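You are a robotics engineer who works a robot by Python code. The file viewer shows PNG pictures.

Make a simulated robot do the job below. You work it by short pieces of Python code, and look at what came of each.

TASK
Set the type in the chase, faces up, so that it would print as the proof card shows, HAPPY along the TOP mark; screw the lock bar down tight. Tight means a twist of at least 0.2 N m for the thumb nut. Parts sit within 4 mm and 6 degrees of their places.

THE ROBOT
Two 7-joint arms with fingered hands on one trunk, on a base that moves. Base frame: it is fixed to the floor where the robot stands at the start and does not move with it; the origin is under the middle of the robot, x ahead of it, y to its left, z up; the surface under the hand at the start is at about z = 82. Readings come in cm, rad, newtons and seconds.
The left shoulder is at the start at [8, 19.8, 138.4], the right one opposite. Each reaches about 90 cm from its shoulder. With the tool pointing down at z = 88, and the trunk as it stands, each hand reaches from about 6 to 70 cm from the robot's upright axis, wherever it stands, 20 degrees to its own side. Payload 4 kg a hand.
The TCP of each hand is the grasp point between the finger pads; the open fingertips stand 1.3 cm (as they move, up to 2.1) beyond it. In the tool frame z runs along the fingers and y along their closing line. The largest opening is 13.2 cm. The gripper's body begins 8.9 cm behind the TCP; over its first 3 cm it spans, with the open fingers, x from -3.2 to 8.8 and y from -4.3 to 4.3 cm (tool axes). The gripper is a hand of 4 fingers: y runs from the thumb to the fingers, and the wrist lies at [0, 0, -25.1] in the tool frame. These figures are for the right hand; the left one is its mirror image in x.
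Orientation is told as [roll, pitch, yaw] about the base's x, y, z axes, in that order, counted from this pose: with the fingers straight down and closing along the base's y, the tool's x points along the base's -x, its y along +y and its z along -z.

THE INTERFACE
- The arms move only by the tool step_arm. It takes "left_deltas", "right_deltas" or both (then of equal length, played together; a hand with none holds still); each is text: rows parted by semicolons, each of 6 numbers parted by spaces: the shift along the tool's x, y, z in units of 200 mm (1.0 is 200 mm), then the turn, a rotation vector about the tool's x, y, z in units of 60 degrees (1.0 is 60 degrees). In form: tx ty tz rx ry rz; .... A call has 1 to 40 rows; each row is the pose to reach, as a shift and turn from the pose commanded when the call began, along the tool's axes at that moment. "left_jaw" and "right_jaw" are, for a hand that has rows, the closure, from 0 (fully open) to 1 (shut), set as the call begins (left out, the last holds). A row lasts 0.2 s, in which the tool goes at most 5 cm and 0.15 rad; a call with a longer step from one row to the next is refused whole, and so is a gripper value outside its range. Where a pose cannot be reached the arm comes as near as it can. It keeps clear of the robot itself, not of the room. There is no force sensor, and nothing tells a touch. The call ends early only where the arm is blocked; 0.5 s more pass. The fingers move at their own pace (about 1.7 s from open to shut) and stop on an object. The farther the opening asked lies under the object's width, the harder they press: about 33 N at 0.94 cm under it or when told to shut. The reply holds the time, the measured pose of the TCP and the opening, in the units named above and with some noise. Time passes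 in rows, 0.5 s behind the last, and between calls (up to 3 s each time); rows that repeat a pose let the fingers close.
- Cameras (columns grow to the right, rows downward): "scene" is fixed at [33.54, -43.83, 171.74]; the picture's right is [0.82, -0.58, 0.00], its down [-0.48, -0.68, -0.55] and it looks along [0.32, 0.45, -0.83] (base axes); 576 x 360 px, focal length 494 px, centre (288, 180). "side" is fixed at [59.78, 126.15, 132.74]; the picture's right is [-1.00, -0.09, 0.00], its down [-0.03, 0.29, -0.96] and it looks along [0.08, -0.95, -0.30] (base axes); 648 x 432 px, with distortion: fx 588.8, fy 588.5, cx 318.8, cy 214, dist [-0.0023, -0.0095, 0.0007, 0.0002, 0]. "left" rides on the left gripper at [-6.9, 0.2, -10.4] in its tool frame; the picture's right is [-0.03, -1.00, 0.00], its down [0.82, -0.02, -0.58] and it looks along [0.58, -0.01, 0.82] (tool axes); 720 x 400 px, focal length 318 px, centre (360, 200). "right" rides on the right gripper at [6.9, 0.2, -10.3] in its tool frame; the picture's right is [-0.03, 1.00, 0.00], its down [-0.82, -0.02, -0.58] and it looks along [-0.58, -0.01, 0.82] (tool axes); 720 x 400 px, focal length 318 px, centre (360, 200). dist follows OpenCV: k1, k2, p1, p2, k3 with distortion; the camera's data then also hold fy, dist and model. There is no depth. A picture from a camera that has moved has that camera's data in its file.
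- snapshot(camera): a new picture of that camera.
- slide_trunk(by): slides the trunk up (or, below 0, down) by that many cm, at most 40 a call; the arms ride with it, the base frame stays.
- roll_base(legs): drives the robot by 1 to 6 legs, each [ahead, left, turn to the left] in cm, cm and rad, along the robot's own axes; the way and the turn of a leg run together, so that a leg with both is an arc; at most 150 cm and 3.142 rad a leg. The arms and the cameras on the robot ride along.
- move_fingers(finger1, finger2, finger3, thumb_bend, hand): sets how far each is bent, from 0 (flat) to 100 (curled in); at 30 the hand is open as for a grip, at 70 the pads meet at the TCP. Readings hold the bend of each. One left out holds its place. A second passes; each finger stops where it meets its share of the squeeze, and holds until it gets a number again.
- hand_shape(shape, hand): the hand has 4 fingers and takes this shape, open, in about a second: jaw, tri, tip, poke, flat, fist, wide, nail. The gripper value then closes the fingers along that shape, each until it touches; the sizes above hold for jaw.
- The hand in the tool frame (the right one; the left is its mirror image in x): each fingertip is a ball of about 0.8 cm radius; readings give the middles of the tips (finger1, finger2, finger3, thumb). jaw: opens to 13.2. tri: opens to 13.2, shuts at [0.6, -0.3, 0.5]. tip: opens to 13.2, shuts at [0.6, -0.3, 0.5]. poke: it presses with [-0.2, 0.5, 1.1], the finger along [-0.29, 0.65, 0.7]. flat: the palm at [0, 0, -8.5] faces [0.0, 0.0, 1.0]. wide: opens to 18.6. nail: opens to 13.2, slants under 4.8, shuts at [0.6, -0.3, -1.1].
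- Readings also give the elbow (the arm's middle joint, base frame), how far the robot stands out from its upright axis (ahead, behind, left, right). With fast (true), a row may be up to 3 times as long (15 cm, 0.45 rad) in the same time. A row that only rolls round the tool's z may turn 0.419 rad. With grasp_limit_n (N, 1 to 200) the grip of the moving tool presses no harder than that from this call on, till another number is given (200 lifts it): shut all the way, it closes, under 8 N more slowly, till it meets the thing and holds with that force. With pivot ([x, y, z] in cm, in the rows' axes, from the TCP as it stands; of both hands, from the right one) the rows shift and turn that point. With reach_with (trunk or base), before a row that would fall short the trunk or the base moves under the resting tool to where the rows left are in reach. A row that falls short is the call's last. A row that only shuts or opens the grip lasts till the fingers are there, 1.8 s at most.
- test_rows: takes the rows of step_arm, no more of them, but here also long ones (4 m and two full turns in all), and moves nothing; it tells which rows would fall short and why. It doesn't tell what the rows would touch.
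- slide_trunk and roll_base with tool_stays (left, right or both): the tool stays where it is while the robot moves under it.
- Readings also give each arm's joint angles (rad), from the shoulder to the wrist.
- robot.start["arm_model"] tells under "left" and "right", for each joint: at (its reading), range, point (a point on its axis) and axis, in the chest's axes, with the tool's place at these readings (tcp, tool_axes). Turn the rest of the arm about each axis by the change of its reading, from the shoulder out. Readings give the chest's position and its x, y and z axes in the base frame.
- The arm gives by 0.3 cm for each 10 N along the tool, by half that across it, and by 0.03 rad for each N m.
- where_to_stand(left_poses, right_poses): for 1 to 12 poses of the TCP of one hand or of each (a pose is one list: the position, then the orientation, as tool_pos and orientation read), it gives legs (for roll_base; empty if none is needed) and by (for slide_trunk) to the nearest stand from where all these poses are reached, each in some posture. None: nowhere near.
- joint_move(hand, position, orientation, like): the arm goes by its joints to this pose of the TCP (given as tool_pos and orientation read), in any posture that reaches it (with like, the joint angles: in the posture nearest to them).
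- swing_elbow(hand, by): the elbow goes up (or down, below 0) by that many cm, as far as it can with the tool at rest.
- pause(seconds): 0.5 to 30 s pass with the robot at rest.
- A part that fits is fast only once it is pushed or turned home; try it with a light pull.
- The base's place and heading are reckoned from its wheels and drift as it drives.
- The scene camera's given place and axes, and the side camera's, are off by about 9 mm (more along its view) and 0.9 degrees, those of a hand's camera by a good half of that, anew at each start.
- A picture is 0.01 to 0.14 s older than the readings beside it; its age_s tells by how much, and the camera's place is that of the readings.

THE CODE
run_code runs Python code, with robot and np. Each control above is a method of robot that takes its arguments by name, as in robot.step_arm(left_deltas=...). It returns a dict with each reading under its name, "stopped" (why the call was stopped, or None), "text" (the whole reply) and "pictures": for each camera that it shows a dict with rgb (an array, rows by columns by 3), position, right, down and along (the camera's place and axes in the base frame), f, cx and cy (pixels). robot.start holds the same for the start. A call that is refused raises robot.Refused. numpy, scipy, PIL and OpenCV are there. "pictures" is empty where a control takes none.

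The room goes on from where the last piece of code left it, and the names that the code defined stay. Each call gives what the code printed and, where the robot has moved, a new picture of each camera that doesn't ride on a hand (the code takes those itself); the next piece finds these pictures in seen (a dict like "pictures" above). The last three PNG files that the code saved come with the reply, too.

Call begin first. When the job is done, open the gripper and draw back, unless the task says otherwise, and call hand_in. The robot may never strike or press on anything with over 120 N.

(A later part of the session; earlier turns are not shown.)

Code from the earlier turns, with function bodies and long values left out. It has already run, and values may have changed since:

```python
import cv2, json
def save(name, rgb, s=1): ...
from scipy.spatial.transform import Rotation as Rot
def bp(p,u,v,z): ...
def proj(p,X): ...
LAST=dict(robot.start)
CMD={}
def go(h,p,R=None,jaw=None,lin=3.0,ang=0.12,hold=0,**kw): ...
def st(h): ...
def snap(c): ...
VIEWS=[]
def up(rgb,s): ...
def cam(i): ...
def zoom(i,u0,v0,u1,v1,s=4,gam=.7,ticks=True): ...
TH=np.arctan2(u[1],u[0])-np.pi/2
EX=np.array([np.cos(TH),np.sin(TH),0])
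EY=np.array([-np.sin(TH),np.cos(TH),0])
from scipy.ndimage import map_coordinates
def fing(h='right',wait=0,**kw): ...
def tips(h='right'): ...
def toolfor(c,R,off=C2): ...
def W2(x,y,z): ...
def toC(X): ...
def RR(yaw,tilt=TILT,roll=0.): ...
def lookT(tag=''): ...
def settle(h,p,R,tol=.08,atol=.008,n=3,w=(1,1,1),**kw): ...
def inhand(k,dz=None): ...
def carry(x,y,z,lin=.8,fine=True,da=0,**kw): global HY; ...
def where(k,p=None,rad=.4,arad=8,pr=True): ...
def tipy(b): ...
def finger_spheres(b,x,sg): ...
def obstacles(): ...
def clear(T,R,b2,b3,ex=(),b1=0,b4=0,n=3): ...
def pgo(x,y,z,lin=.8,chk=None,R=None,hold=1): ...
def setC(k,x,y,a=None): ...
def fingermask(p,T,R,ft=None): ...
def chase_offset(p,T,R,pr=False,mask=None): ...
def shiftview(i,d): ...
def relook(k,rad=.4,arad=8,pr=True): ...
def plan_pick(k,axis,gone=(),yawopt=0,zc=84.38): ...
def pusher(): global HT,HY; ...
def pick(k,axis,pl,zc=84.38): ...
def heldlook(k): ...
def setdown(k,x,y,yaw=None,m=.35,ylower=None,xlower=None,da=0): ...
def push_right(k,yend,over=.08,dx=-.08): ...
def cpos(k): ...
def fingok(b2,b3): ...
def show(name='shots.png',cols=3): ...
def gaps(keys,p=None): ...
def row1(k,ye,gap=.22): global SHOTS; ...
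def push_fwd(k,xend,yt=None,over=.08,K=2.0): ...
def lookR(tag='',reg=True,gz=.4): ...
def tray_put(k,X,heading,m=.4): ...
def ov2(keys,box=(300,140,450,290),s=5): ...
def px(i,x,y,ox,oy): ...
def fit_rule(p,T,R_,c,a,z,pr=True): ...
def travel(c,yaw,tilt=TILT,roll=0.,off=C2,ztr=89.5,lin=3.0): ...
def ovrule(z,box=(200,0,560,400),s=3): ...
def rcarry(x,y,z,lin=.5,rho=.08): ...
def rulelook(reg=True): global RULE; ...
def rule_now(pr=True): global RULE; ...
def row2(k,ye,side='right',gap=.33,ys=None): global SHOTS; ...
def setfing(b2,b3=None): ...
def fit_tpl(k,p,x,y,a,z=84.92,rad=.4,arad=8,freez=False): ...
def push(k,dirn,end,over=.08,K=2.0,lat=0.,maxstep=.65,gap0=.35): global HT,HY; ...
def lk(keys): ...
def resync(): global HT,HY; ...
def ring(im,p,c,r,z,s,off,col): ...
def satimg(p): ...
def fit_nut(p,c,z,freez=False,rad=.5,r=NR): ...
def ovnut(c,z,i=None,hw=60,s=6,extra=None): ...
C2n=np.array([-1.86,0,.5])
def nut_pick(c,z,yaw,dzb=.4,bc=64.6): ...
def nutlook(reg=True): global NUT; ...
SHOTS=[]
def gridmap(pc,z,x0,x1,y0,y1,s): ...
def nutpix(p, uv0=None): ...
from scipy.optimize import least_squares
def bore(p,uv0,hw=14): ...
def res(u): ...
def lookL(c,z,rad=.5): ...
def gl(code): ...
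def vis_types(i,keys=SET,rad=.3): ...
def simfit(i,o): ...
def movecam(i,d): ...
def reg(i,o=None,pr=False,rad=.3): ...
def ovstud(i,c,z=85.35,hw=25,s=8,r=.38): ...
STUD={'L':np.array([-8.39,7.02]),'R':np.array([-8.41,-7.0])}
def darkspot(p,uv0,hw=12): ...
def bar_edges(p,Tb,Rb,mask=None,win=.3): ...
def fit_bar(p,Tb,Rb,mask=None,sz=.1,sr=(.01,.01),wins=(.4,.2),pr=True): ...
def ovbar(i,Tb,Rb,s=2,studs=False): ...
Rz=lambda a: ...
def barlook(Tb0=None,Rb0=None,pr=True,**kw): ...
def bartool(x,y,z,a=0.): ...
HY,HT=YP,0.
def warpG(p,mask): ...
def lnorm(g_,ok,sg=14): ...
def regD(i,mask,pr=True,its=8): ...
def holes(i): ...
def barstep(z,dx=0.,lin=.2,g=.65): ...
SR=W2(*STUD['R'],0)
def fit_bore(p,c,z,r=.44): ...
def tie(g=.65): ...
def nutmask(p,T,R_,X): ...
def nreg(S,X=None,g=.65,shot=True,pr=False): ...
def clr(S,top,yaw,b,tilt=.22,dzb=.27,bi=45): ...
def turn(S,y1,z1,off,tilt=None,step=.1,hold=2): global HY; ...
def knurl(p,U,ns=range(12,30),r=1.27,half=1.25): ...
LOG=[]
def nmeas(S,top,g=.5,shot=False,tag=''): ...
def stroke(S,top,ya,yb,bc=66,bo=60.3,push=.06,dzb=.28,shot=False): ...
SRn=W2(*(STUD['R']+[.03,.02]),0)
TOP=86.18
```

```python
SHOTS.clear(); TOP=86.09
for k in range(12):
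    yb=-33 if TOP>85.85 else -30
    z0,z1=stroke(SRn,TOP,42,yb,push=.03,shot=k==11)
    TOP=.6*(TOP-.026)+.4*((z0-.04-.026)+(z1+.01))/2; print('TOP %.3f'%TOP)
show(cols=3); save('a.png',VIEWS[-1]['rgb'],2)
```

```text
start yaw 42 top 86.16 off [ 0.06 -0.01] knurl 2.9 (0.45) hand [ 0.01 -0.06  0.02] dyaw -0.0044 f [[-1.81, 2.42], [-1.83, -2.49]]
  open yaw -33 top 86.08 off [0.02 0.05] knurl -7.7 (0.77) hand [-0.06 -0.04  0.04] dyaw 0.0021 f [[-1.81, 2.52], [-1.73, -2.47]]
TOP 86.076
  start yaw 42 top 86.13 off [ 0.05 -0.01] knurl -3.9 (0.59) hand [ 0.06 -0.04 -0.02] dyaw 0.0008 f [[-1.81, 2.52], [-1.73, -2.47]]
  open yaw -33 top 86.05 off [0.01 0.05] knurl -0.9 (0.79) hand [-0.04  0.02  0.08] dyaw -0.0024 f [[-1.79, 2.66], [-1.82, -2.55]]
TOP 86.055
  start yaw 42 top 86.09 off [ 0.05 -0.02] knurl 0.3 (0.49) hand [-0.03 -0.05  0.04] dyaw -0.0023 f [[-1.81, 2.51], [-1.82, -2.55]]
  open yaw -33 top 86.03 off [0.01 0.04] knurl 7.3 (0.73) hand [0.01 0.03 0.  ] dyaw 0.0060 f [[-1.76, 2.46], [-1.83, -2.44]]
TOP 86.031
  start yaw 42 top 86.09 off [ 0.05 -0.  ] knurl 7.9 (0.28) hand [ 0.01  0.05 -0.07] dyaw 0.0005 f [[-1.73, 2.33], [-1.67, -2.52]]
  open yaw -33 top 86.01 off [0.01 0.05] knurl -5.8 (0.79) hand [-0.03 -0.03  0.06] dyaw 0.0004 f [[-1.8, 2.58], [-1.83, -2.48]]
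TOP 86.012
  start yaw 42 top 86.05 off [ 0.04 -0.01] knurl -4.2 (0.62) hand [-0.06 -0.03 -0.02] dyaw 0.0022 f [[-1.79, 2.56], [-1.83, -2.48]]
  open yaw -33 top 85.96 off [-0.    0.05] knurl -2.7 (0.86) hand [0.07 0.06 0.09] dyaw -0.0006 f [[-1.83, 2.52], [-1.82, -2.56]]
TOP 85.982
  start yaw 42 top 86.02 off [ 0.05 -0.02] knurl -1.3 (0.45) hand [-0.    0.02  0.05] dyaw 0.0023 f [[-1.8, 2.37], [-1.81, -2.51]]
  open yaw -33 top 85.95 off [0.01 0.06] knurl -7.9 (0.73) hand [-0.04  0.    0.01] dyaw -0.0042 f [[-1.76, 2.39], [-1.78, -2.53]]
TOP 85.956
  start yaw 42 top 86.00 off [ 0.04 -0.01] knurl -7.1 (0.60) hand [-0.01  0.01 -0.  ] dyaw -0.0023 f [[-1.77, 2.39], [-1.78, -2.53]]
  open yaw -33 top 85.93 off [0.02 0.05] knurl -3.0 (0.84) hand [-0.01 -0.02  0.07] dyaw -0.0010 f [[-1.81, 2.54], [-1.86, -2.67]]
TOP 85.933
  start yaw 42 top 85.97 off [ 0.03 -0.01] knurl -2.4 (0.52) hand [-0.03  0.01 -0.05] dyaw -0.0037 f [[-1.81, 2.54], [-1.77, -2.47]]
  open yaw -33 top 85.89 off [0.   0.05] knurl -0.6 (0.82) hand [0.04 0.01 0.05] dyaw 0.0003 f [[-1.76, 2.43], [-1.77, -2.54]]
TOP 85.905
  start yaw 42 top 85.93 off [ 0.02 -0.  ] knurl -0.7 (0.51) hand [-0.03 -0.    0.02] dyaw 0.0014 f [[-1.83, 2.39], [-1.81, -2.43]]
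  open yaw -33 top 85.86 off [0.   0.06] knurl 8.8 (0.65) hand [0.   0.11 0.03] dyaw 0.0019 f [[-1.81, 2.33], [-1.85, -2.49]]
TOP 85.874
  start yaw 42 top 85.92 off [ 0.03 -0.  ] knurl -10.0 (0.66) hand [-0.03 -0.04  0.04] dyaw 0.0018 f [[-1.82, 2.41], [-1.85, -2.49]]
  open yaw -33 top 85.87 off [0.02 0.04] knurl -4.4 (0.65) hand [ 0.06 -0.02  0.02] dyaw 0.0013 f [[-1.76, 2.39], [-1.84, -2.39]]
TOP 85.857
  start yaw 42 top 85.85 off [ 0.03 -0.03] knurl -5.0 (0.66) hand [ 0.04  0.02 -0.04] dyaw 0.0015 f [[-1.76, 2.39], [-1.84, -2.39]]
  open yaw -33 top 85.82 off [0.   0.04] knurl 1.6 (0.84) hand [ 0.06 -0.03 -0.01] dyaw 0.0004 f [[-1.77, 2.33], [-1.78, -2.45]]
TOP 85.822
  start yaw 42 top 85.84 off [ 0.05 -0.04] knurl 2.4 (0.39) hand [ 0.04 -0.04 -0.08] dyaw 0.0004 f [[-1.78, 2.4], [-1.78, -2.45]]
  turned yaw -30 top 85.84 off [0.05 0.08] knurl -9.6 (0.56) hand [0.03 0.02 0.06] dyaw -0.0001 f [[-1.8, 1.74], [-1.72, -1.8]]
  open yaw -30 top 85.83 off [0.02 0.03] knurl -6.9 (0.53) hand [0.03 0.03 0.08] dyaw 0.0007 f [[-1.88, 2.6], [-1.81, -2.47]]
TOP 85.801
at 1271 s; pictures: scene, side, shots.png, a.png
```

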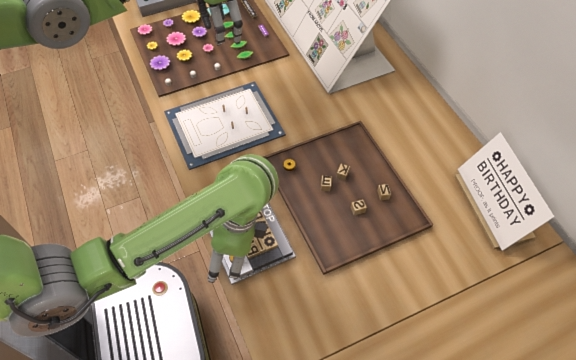

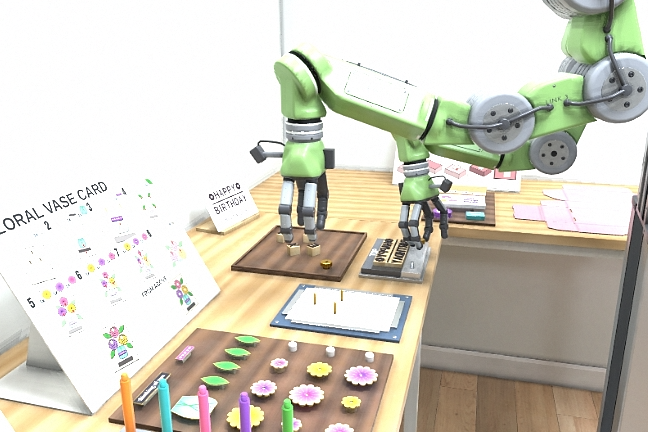

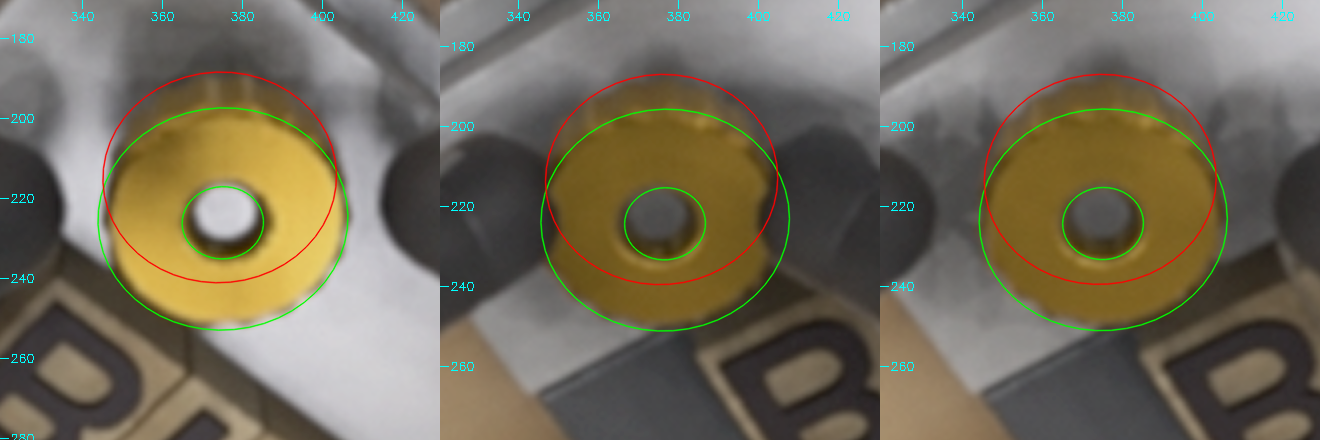

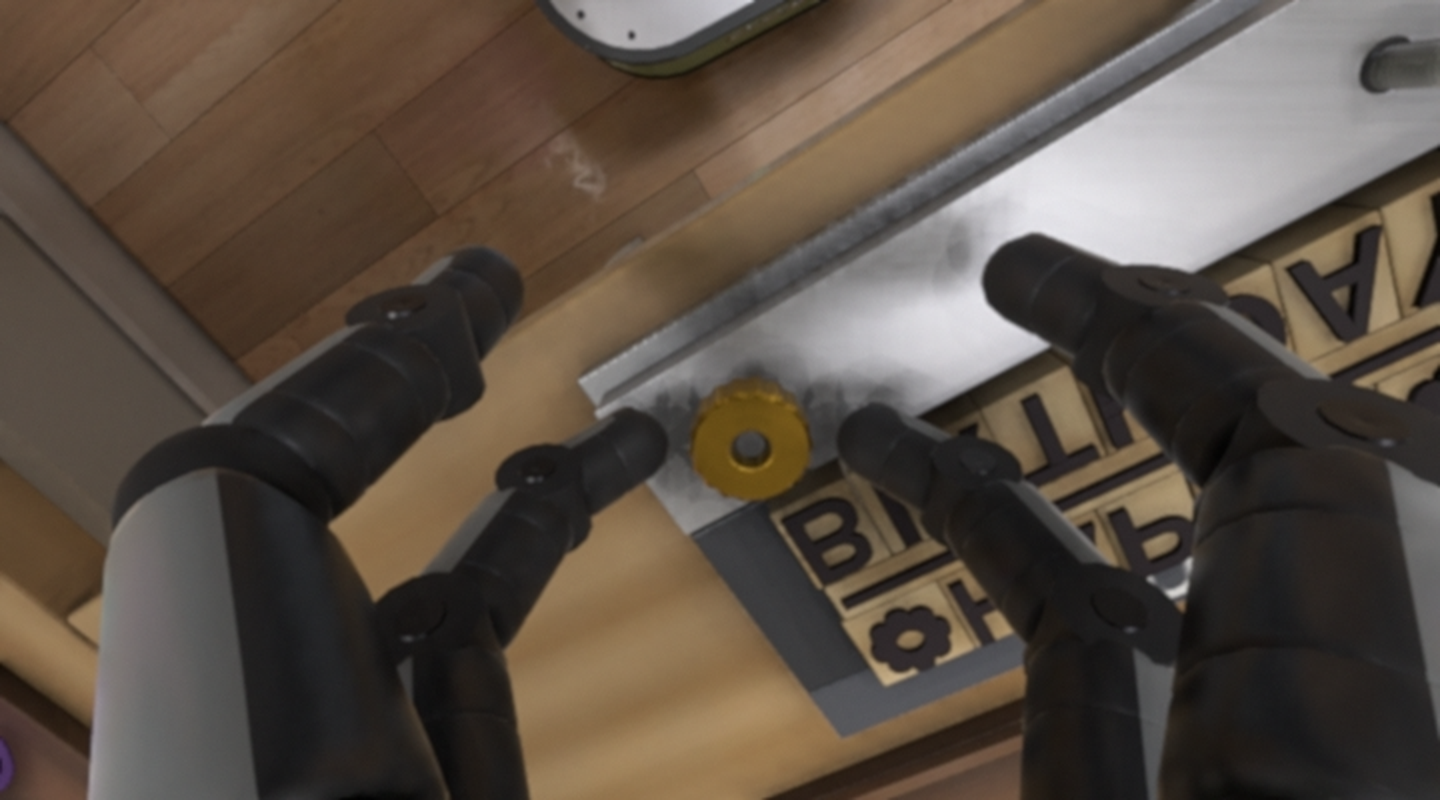

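```python
REFT=[l['i'] for l in LOG if l['tag']=='turned'][-1]
def defl(i,ref=None):
    ref=REFT if ref is None else ref; out=[]
    for (u0,v0,u1,v1) in((268,222,312,252),(446,216,490,246)):
        a=up(VIEWS[ref]['rgb'][v0:v1,u0:u1],4).astype(np.float32); b=up(VIEWS[i]['rgb'][v0-22:v1+22,u0-16:u1+16],4).astype(np.float32)
        r_=cv2.matchTemplate(b,a,cv2.TM_CCOEFF_NORMED); _,mx_,_,loc=cv2.minMaxLoc(r_); out.append((loc[0]/4-16,loc[1]/4-22,round(mx_,2)))
    return out
def stroke(S,top,ya,yb,bc=66,bo=60.3,push=.03,dzb=.28,shot=False):
    turn(S,TH+np.radians(ya),top-dzb,C2n,step=.135,hold=1)
    z0=nmeas(S,top,tag='start')
    fing(finger2=bc,finger3=bc)
    turn(S,TH+np.radians(yb),top-dzb-push,C2n,step=.12,hold=1)
    nmeas(S,top,g=0,tag='turned'); d=defl(len(VIEWS)-1); print('     defl',d)
    if shot: SHOTS.append(zoom(len(VIEWS)-1,255,170,505,280,3,.7))
    fing(finger2=bo,finger3=bo)
    z1=nmeas(S,top,g=0,tag='open')
    return z0,z1,d[1][1]-d[0][1]
SHOTS.clear()
for k in range(9):
    z0,z1,dv=stroke(SRn,TOP,42,-29,shot=True)
    TOP=.6*(TOP-.024)+.4*((z0-.04-.024)+(z1+.0))/2; print('TOP %.3f'%TOP,dv)
    if abs(dv)>3 or TOP<85.58: break
show(cols=2)
```

```text
start yaw 42 top 85.81 off [ 0.04 -0.03] knurl -6.8 (0.53) hand [-0.03  0.02 -0.02] dyaw -0.0014 f [[-1.83, 2.43], [-1.81, -2.47]]
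  turned yaw -29 top 85.85 off [0.06 0.07] knurl -3.3 (0.73) hand [ 0.05 -0.    0.08] dyaw -0.0014 f [[-1.76, 1.75], [-1.79, -1.81]]
     defl [(-0.25, -0.25, 1.0), (0.0, 0.0, 0.96)]
  open yaw -29 top 85.83 off [0.03 0.04] knurl -1.3 (0.73) hand [0.12 0.   0.09] dyaw -0.0023 f [[-1.83, 2.64], [-1.75, -2.55]]
TOP 85.782 0.25
  start yaw 42 top 85.76 off [ 0.02 -0.04] knurl 0.1 (0.74) hand [0.04 0.01 0.05] dyaw 0.0049 f [[-1.89, 2.51], [-1.8, -2.53]]
  turned yaw -29 top 85.81 off [0.05 0.07] knurl -9.3 (0.54) hand [ 0.06 -0.02  0.14] dyaw -0.0051 f [[-1.8, 1.82], [-1.81, -1.69]]
     defl [(1.25, -0.5, 0.99), (0.0, -0.25, 0.99)]
  open yaw -29 top 85.80 off [0.02 0.03] knurl -7.4 (0.47) hand [ 0.03 -0.02  0.06] dyaw -0.0047 f [[-1.87, 2.42], [-1.8, -2.51]]
TOP 85.753 0.25
  start yaw 42 top 85.76 off [ 0.04 -0.03] knurl -6.8 (0.30) hand [0.01 0.02 0.04] dyaw -0.0053 f [[-1.87, 2.42], [-1.8, -2.51]]
  turned yaw -29 top 85.79 off [0.05 0.08] knurl -1.5 (0.69) hand [0.04 0.01 0.07] dyaw -0.0011 f [[-1.74, 1.73], [-1.79, -1.84]]
     defl [(0.25, -0.25, 0.99), (0.5, 0.25, 0.92)]
  open yaw -29 top 85.77 off [0.03 0.04] knurl 1.0 (0.75) hand [-0.02 -0.01 -0.  ] dyaw -0.0021 f [[-1.82, 2.52], [-1.83, -2.62]]
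TOP 85.729 0.5
  start yaw 42 top 85.71 off [ 0.02 -0.04] knurl 2.0 (0.75) hand [ 0.02 -0.02  0.01] dyaw -0.0038 f [[-1.89, 2.51], [-1.79, -2.51]]
  turned yaw -29 top 85.77 off [0.05 0.05] knurl -0.2 (0.66) hand [0.03 0.   0.03] dyaw -0.0010 f [[-1.78, 1.78], [-1.85, -1.66]]
     defl [(-0.5, 0.25, 0.99), (1.0, 0.25, 0.9)]
  open yaw -29 top 85.77 off [0.04 0.04] knurl 2.0 (0.69) hand [ 0.02  0.04 -0.01] dyaw -0.0003 f [[-1.8, 2.54], [-1.79, -2.61]]
TOP 85.706 0.0
  start yaw 42 top 85.72 off [ 0.04 -0.03] knurl 2.7 (0.74) hand [ 0.03  0.02 -0.05] dyaw -0.0004 f [[-1.8, 2.54], [-1.8, -2.53]]
  turned yaw -29 top 85.76 off [0.06 0.08] knurl 9.0 (0.62) hand [ 0.02 -0.03  0.02] dyaw 0.0062 f [[-1.8, 1.78], [-1.81, -1.64]]
     defl [(2.0, -0.5, 0.99), (2.0, 0.75, 0.85)]
  open yaw -29 top 85.75 off [0.04 0.03] knurl -8.3 (0.61) hand [0.02 0.04 0.05] dyaw 0.0021 f [[-1.81, 2.53], [-1.82, -2.42]]
TOP 85.689 1.25
  start yaw 42 top 85.69 off [ 0.03 -0.03] knurl -7.7 (0.53) hand [ 0.01  0.07 -0.01] dyaw 0.0001 f [[-1.81, 2.53], [-1.81, -2.46]]
  turned yaw -29 top 85.78 off [0.07 0.05] knurl -1.4 (0.65) hand [-0.05 -0.01 -0.07] dyaw 0.0006 f [[-1.8, 1.79], [-1.75, -1.69]]
     defl [(-0.75, 1.0, 0.99), (3.75, 1.5, 0.8)]
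  open yaw -29 top 85.77 off [0.06 0.03] knurl -0.1 (0.70) hand [ 0.01 -0.06  0.04] dyaw -0.0010 f [[-1.82, 2.62], [-1.75, -2.49]]
TOP 85.678 0.5
  start yaw 42 top 85.70 off [ 0.04 -0.02] knurl 0.6 (0.80) hand [-0.04  0.02 -0.03] dyaw 0.0044 f [[-1.82, 2.62], [-1.75, -2.49]]
  turned yaw -29 top 85.78 off [0.08 0.04] knurl -1.8 (0.70) hand [ 0.03 -0.03  0.05] dyaw 0.0023 f [[-1.84, 1.77], [-1.77, -1.66]]
     defl [(1.25, -0.25, 0.99), (2.0, 0.75, 0.83)]
  open yaw -29 top 85.78 off [0.07 0.02] knurl -0.6 (0.63) hand [ 0.02 -0.04  0.09] dyaw 0.0014 f [[-1.73, 2.48], [-1.77, -2.43]]
TOP 85.677 1.0
  start yaw 42 top 85.70 off [ 0.04 -0.02] knurl 0.9 (0.66) hand [ 0.02 -0.08 -0.02] dyaw 0.0040 f [[-1.73, 2.48], [-1.77, -2.43]]
  turned yaw -29 top 85.77 off [0.08 0.05] knurl -4.5 (0.61) hand [-0.01 -0.01  0.  ] dyaw -0.0023 f [[-1.78, 1.86], [-1.74, -1.72]]
     defl [(-0.25, 0.5, 0.99), (3.0, 1.0, 0.88)]
  open yaw -29 top 85.78 off [0.07 0.02] knurl -3.3 (0.65) hand [ 0.04 -0.07  0.05] dyaw -0.0036 f [[-1.82, 2.56], [-1.8, -2.61]]
TOP 85.675 0.5
  start yaw 42 top 85.70 off [ 0.04 -0.02] knurl -2.8 (0.78) hand [-0.01 -0.12  0.03] dyaw 0.0036 f [[-1.78, 2.5], [-1.82, -2.54]]
  turned yaw -29 top 85.76 off [0.07 0.06] knurl -5.2 (0.59) hand [0.01 0.01 0.01] dyaw -0.0032 f [[-1.81, 1.86], [-1.81, -1.69]]
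     defl [(0.25, 0.0, 0.99), (2.25, 0.75, 0.89)]
  open yaw -29 top 85.76 off [0.06 0.02] knurl -3.9 (0.61) hand [ 0.05  0.06 -0.  ] dyaw -0.0037 f [[-1.82, 2.49], [-1.79, -2.54]]
TOP 85.671 0.75
at 1336 s; pictures: scene, side, shots.png
```

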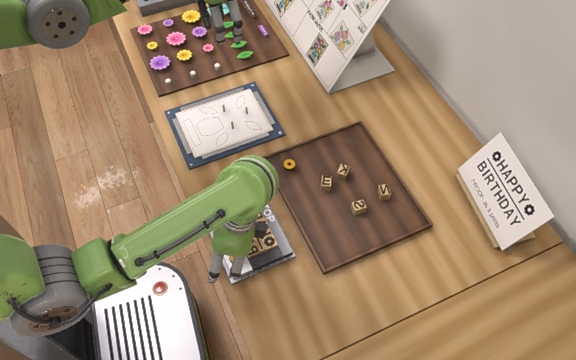

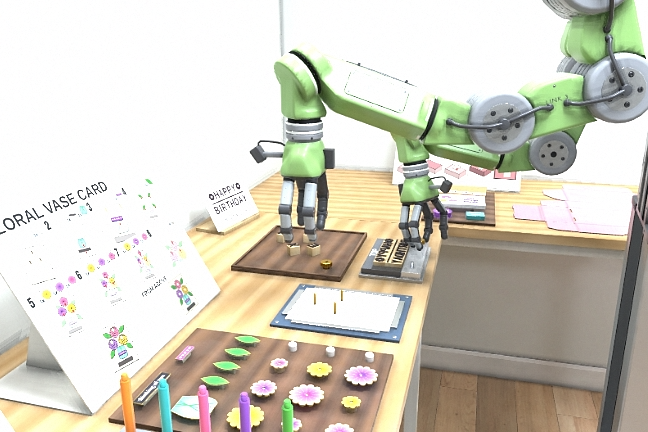

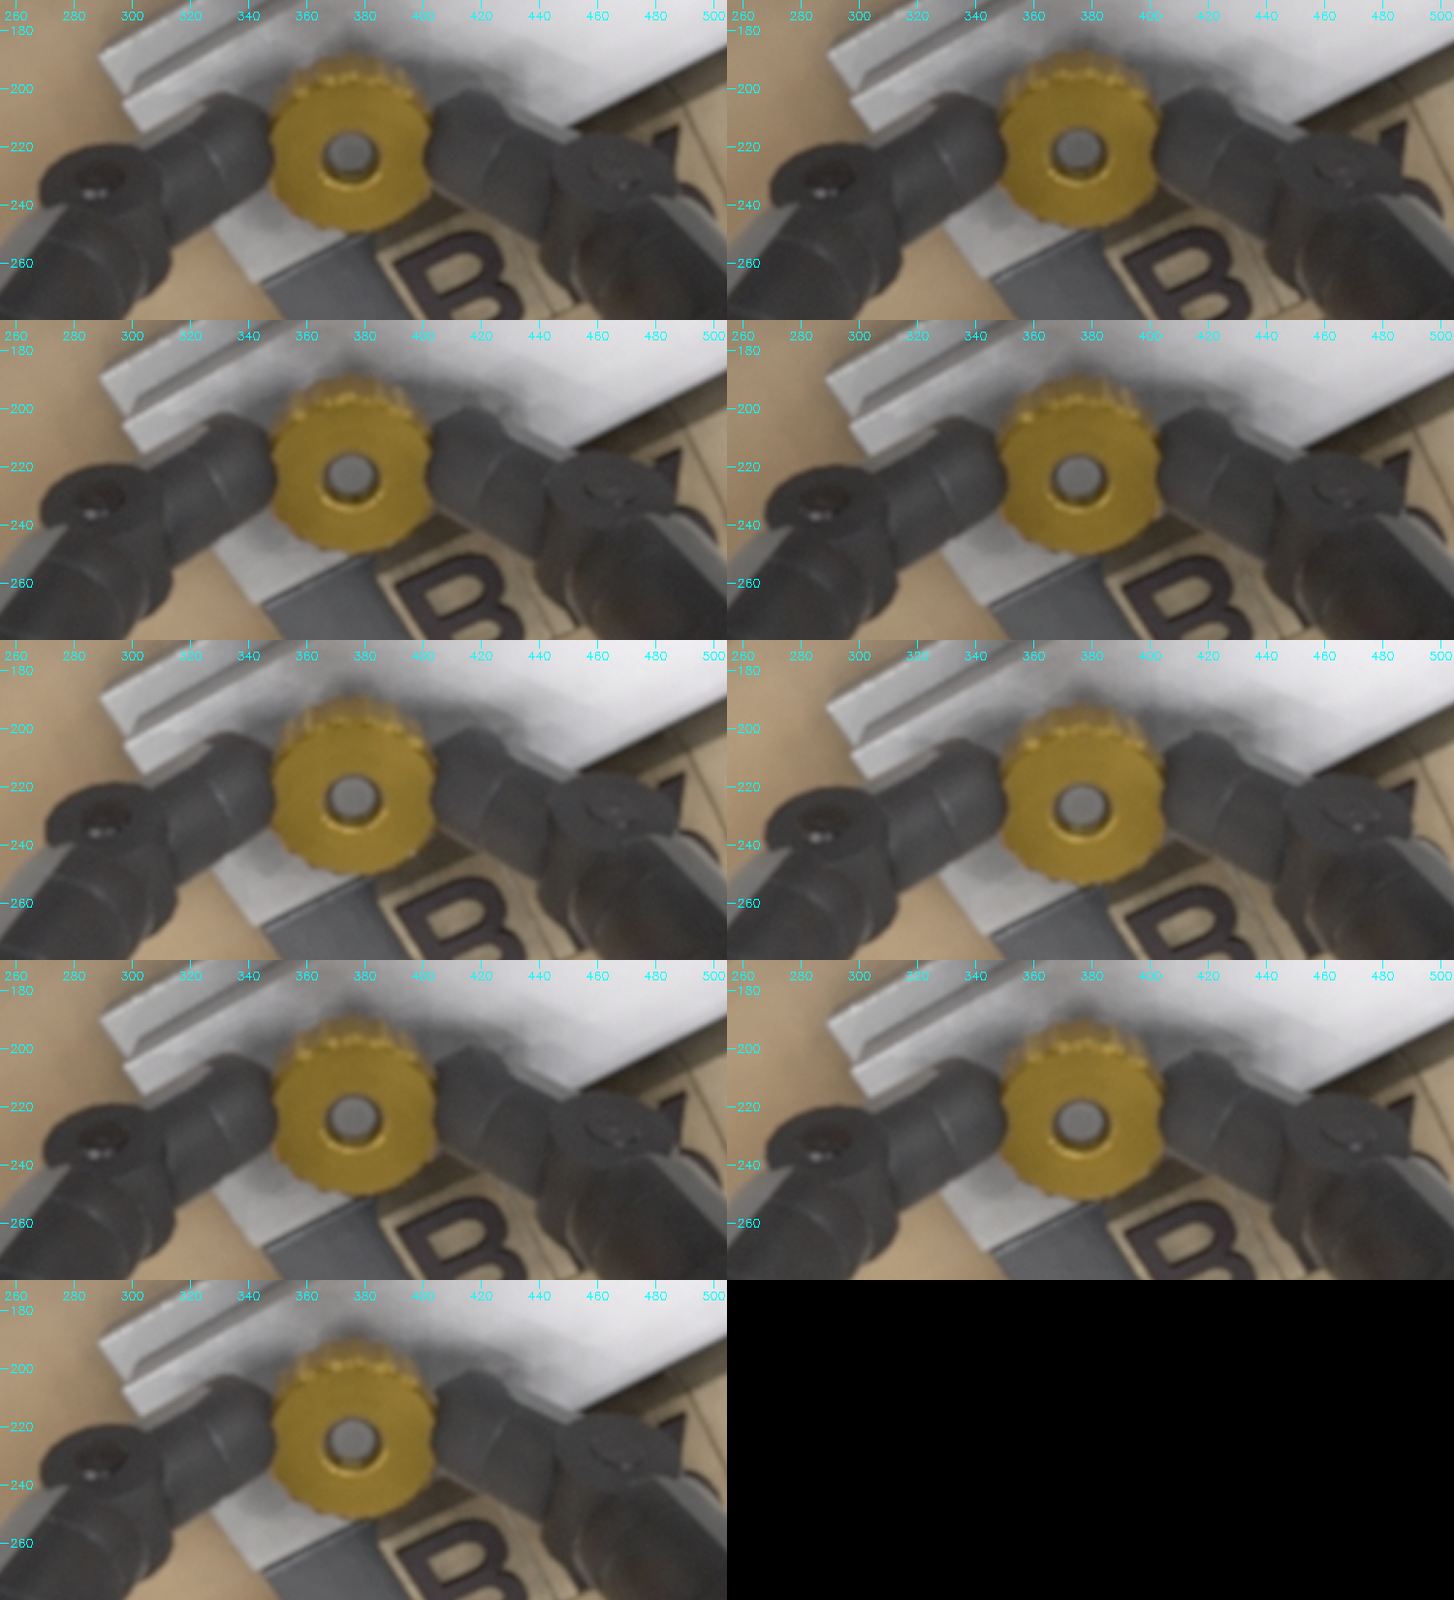

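```python
def relpose(i,j,X):
    """motion of the tool from view i to view j, from tracked features; returns shift and rotation (base axes)"""
    p=cam(i); T,R_=VIEWS[i]['tool']; m=cv2.dilate(nutmask(p,T,R_,X),np.ones((25,25),np.uint8))
    ga,gb=[cv2.GaussianBlur(np.sqrt(VIEWS[k]['rgb'].astype(np.float32).mean(2)),(0,0),.8) for k in(i,j)]
    ga,gb=[np.clip(128+55*(g_-cv2.GaussianBlur(g_,(0,0),8)),0,255).astype(np.uint8) for g_ in(ga,gb)]
    m[:10]=1;m[-10:]=1;m[:,:10]=1;m[:,-10:]=1
    a=cv2.goodFeaturesToTrack(ga,400,.01,7,mask=(1-m)*255,blockSize=9); b,ok,_=cv2.calcOpticalFlowPyrLK(ga,gb,a,None,winSize=(19,19),maxLevel=1,criteria=(3,50,.001)); a=a[ok[:,0]>0,0]; b=b[ok[:,0]>0,0]
    P_=[]
    for u_,v_ in a:
        for z,box in((84.95,(-6.3,0,7.7)),(84.,(-10.4,2.2,10)),(82.7,(-10.85,2.6,10.4)),(82.,(-12.7,99,99)),(5.,(-999,999,999))):
            Y=bp(p,u_,v_,z); c=toC(Y)
            if box[0]<c[0]<box[1] and abs(c[1])<box[2]: break
        P_.append(Y)
    P_=np.array(P_)
    def f(d):
        Rr=Rot.from_rotvec(d[3:]).as_matrix(); q=dict(p,position=T+d[:3]+Rr@(p['position']-T),right=Rr@p['right'],down=Rr@p['down'],along=Rr@p['along']); return (proj(q,P_)-b).ravel()/.1
    s_=least_squares(f,np.zeros(6),loss='cauchy',x_scale=[.1]*3+[.003]*3); return s_.x,len(a),np.median(abs(s_.fun))*.1
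Xn=np.array([*SRn[:2],85.7]); tl=[l['i'] for l in LOG if l['tag']=='turned']
for i in tl:
    d,n,r_=relpose(i,i+1,Xn); print(i,np.round(d[:3],3),np.round(d[3:],4),n,round(r_,2),'twist %.3f'%(-d[5]/.03))
```

```text
512 [-0.022  0.02  -0.092] [0.0017 0.0008 0.0037] 71 0.08 twist -0.123
519 [-0.05  -0.017 -0.054] [0.001  0.0006 0.0015] 56 0.07 twist -0.049
544 [0.005 0.    0.016] [-0.0008  0.0017  0.0012] 71 0.06 twist -0.039
547 [ 0.074 -0.018  0.013] [-0.0008 -0.0018 -0.0001] 73 0.1 twist 0.003
550 [-0.035 -0.004 -0.078] [0.0021 0.0008 0.0017] 75 0.1 twist -0.057
553 [-0.057 -0.024 -0.075] [0.0003 0.0019 0.0003] 58 0.1 twist -0.010
556 [-0.004  0.027 -0.037] [0.0008 0.0028 0.0017] 61 0.08 twist -0.056
559 [0.015 0.057 0.015] [ 0.0015  0.0001 -0.0036] 74 0.1 twist 0.119
562 [ 0.056 -0.076  0.093] [-0.0016 -0.0031 -0.0004] 74 0.16 twist 0.012
565 [-0.016 -0.009  0.035] [-0.0012 -0.0015 -0.0013] 68 0.06 twist 0.043
568 [ 0.042 -0.083  0.05 ] [-0.0012 -0.0003 -0.0009] 70 0.12 twist 0.031
571 [ 0.045  0.044 -0.015] [-0.0007 -0.0009 -0.001 ] 76 0.1 twist 0.034
at 1336 s; pictures: none, as the robot has not moved
```

```python
TOP=85.68; SHOTS.clear()
turn(SRn,TH+np.radians(20),TOP-.33,C2n,step=.135,hold=1); nmeas(SRn,TOP,tag='start')
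turn(SRn,TH+np.radians(20),TOP-.33,C2n,step=.135,hold=1); nmeas(SRn,TOP,tag='start')
for b in(63,64.5,66,70,78):
    fing(finger2=b,finger3=b,wait=.5); lookT(); print(b,LAST['right_bend'],tips()[1:3].tolist(),defl(len(VIEWS)-1)); SHOTS.append(zoom(len(VIEWS)-1,255,170,505,280,3,.7))
show(cols=2); print(LAST['text'][:600])
```

```text
start yaw 20 top 85.88 off [0.11 0.01] knurl -1.5 (0.46) hand [ 0.04  0.05 -0.11] dyaw -0.0047 f [[-1.82, 2.49], [-1.79, -2.54]]
  start yaw 20 top 85.87 off [ 0.11 -0.01] knurl -1.1 (0.49) hand [ 0.02  0.03 -0.05] dyaw -0.0075 f [[-1.82, 2.49], [-1.79, -2.54]]
63 [45.0, 62.0, 63.0, 46.0] [[-1.8, 2.0, 0.7], [-1.71, -2.0, 0.52]] [(-7.5, 1.75, 0.91), (7.75, 12.5, 0.41)]
64.5 [45.0, 64.0, 64.0, 46.0] [[-1.81, 1.84, 0.49], [-1.83, -1.82, 0.52]] [(-4.0, 1.25, 0.92), (3.5, 12.75, 0.41)]
66 [45.0, 64.0, 63.0, 46.0] [[-1.79, 1.76, 0.7], [-1.82, -1.81, 0.7]] [(1.0, -0.5, 0.93), (-2.25, 11.25, 0.43)]
70 [45.0, 63.0, 63.0, 46.0] [[-1.92, 1.77, 0.85], [-1.84, -1.82, 0.79]] [(2.25, -1.0, 0.92), (-3.75, 8.5, 0.44)]
78 [45.0, 63.0, 63.0, 46.0] [[-1.92, 1.77, 0.85], [-1.84, -1.82, 0.79]] [(2.25, -1.0, 0.93), (-3.5, 9.5, 0.44)]
t: 1345.3
left_tool_pos: [70.88, 32.48, 101.4]
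left_orientation: [-0.012, 0.002, -0.141]
left_width: 6.75
left_shape: fingers
left_bend: [50.0, 58.0, 58.0, 50.0]
left_fingertips: [[-1.79, 4.15, 0.52], [1.81, 2.81, 0.5], [1.8, -2.89, 0.45], [-1.78, -4.06, 0.53]]
left_joint angles: [0.311, -0.332, 1.395, 0.852, 0.977, -2.475, 2.381]
left_elbow: [40.97, 32.39, 119.7]
right_tool_pos: [46.88, -7.57, 86.35]
right_orientation: [-0.004, 0.216, 0.161]
right_width: 8.36
right_shape: fingers
right_bend: [45.0, 63.0, 63.0, 46.0]
right_fingertips: [[1.85, 4.94, 0.51], [-1.92, 1.77, 0.85], [-1.84, -1.82, 0.
at 1345 s; pictures: scene, side, shots.png
```

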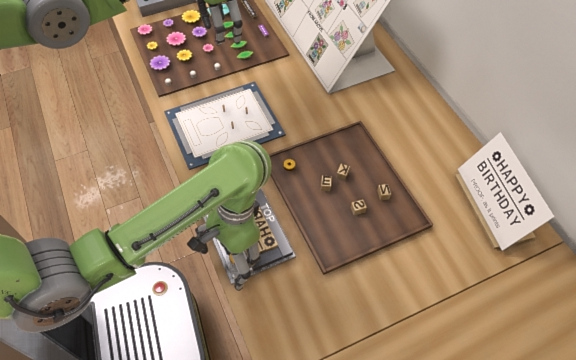

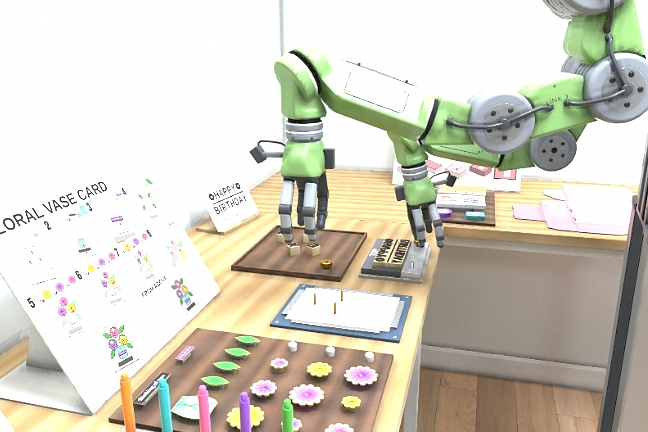

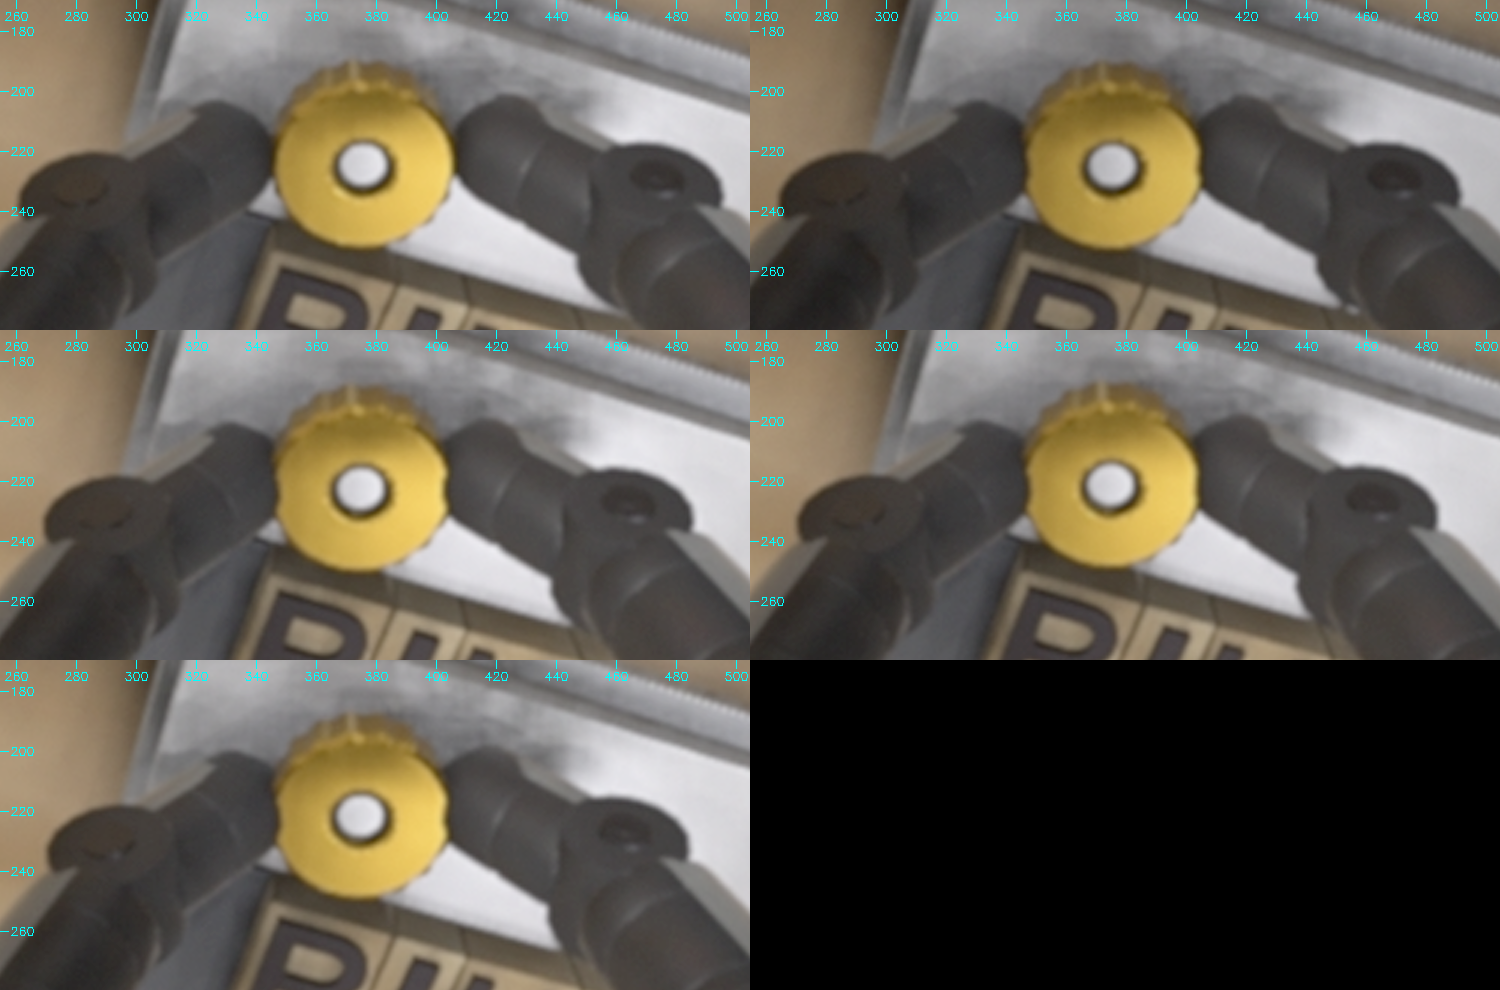

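```python
SHOTS.clear(); nmeas(SRn,TOP,g=0,tag='grip'); print(tips()[1:3].tolist())
for y in(14,6,-4,-20):
    turn(SRn,TH+np.radians(y),TOP-.33,C2n,step=.05,hold=0); nmeas(SRn,TOP,g=0,tag='tight'); print(tips()[1:3].tolist(),LAST['right_joint angles']); SHOTS.append(zoom(len(VIEWS)-1,255,170,505,280,3,.7))
i=len(VIEWS)-1
fing(finger2=60.3,finger3=60.3,wait=.5); nmeas(SRn,TOP,g=0,tag='open'); print(LAST['right_joint angles']); SHOTS.append(zoom(len(VIEWS)-1,255,170,505,280,3,.7))
d,n,r_=relpose(i,i+1,Xn); print(np.round(d[:3],3),np.round(d[3:],4),n,round(r_,2),'twist %.3f'%(-d[5]/.03)); show(cols=2)
```

```text
grip yaw 20 top 85.87 off [0.1  0.03] knurl -3.4 (0.41) hand [0.1  0.04 0.11] dyaw -0.0002 f [[-1.92, 1.77], [-1.84, -1.82]]
[[-1.92, 1.77, 0.85], [-1.84, -1.82, 0.79]]
  tight yaw 14 top 85.88 off [0.11 0.01] knurl 0.6 (0.40) hand [0.1  0.01 0.12] dyaw 0.0056 f [[-1.92, 1.77], [-1.79, -1.66]]
[[-1.92, 1.77, 0.85], [-1.79, -1.66, 0.79]] [-0.258, -0.237, 0.438, 1.569, 2.028, 2.628, 0.377]
  tight yaw 6 top 85.88 off [0.1  0.01] knurl -1.9 (0.31) hand [ 0.06 -0.02  0.12] dyaw 0.0033 f [[-1.92, 1.77], [-1.79, -1.66]]
[[-1.92, 1.77, 0.85], [-1.79, -1.66, 0.79]] [-0.244, -0.223, 0.408, 1.59, 2.047, 2.637, 0.504]
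  tight yaw -4 top 85.82 off [0.07 0.02] knurl -4.7 (0.25) hand [-0.01 -0.04  0.13] dyaw 0.0041 f [[-1.92, 1.77], [-1.79, -1.66]]
[[-1.92, 1.77, 0.85], [-1.79, -1.66, 0.79]] [-0.225, -0.208, 0.372, 1.616, 2.077, 2.646, 0.663]
  tight yaw -20 top 85.79 off [0.07 0.04] knurl -3.8 (0.60) hand [-0.25  0.13  0.01] dyaw 0.0026 f [[-1.92, 1.7], [-1.79, -1.66]]
[[-1.92, 1.7, 0.75], [-1.79, -1.66, 0.79]] [-0.195, -0.183, 0.298, 1.67, 2.154, 2.627, 0.946]
  open yaw -20 top 85.80 off [0.07 0.02] knurl -3.9 (0.48) hand [ 0.02 -0.04  0.04] dyaw 0.0004 f [[-1.87, 2.37], [-1.81, -2.41]]
[-0.194, -0.182, 0.3, 1.669, 2.152, 2.627, 0.944]
[ 0.249 -0.223  0.02 ] [-0.0022 -0.0012 -0.0021] 69 0.06 twist 0.071
at 1352 s; pictures: scene, side, shots.png
```

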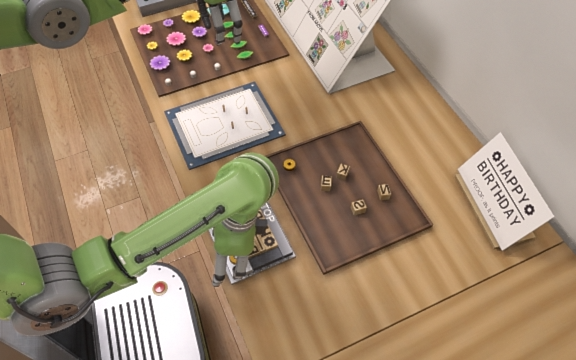

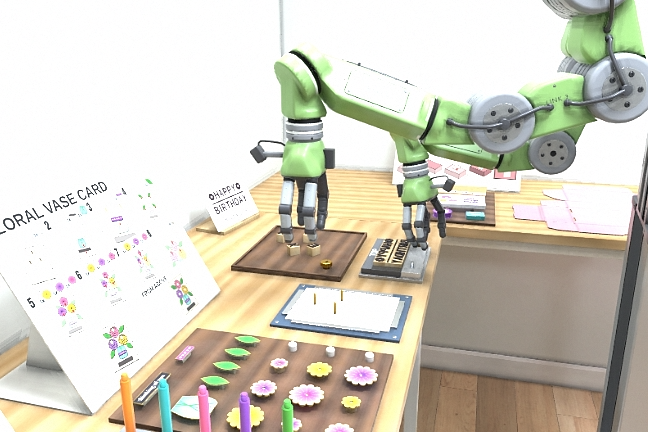

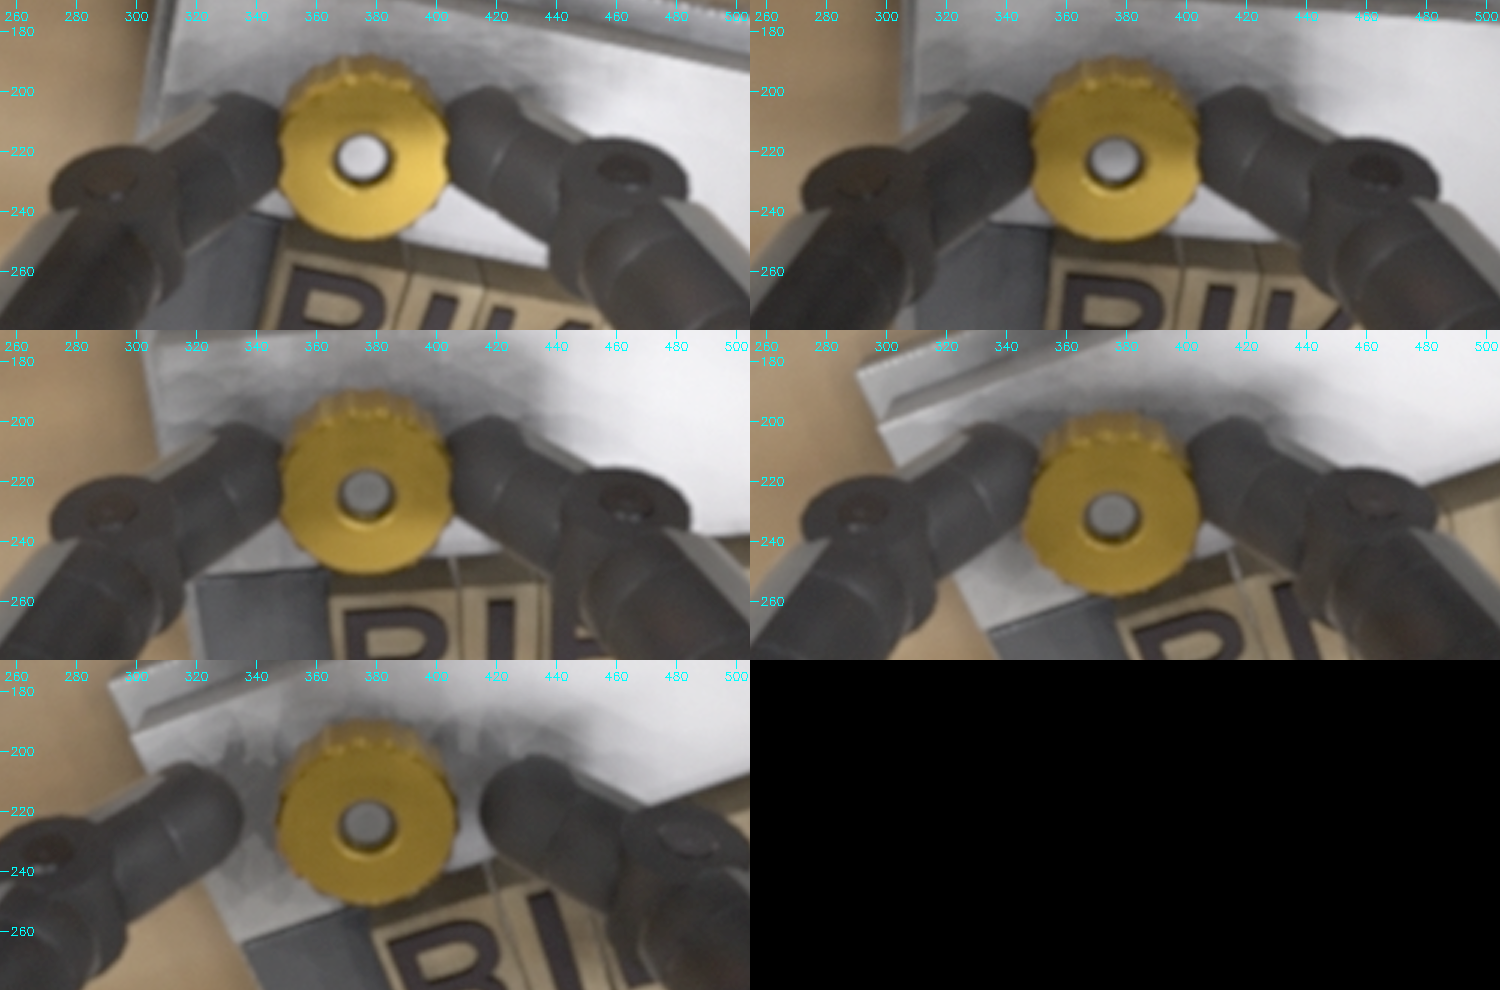

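```python
def strip(i,S,top,s=4):
    p=cam(i); u,_=fit_nut(p,S,top,rad=.24); t=np.radians(np.arange(0,360,1/s))+TH; rr=np.arange(1.5,1.0,-.01)
    X_=np.stack([u[0]+rr[:,None]*np.cos(t),u[1]+rr[:,None]*np.sin(t),np.full((len(rr),len(t)),top-.05)],-1); uv=proj(p,X_).astype(np.float32)
    im=cv2.remap(p['rgb'],uv[...,0],uv[...,1],cv2.INTER_CUBIC).astype(np.float32); im=np.clip(128+(im-cv2.GaussianBlur(im,(0,0),sigmaX=30,sigmaY=.1))*5,0,255).astype(np.uint8)
    for a in range(0,360,20): cv2.line(im,(a*s,0),(a*s,6),(255,0,0),1)
    return im
ls=[l for l in LOG[-20:]]; ims=[]
for l in ls:
    im=strip(l['i'],SRn,85.7); cv2.putText(im,'%d %s %.0f'%(l['i'],l['tag'],np.degrees(l['yaw']-TH)),(5,45),0,.5,(0,0,255),2); ims+=[im,im[:3]*0]
save('a.png',np.vstack(ims),1.3)
```

```text
at 1352 s; pictures: a.png
```

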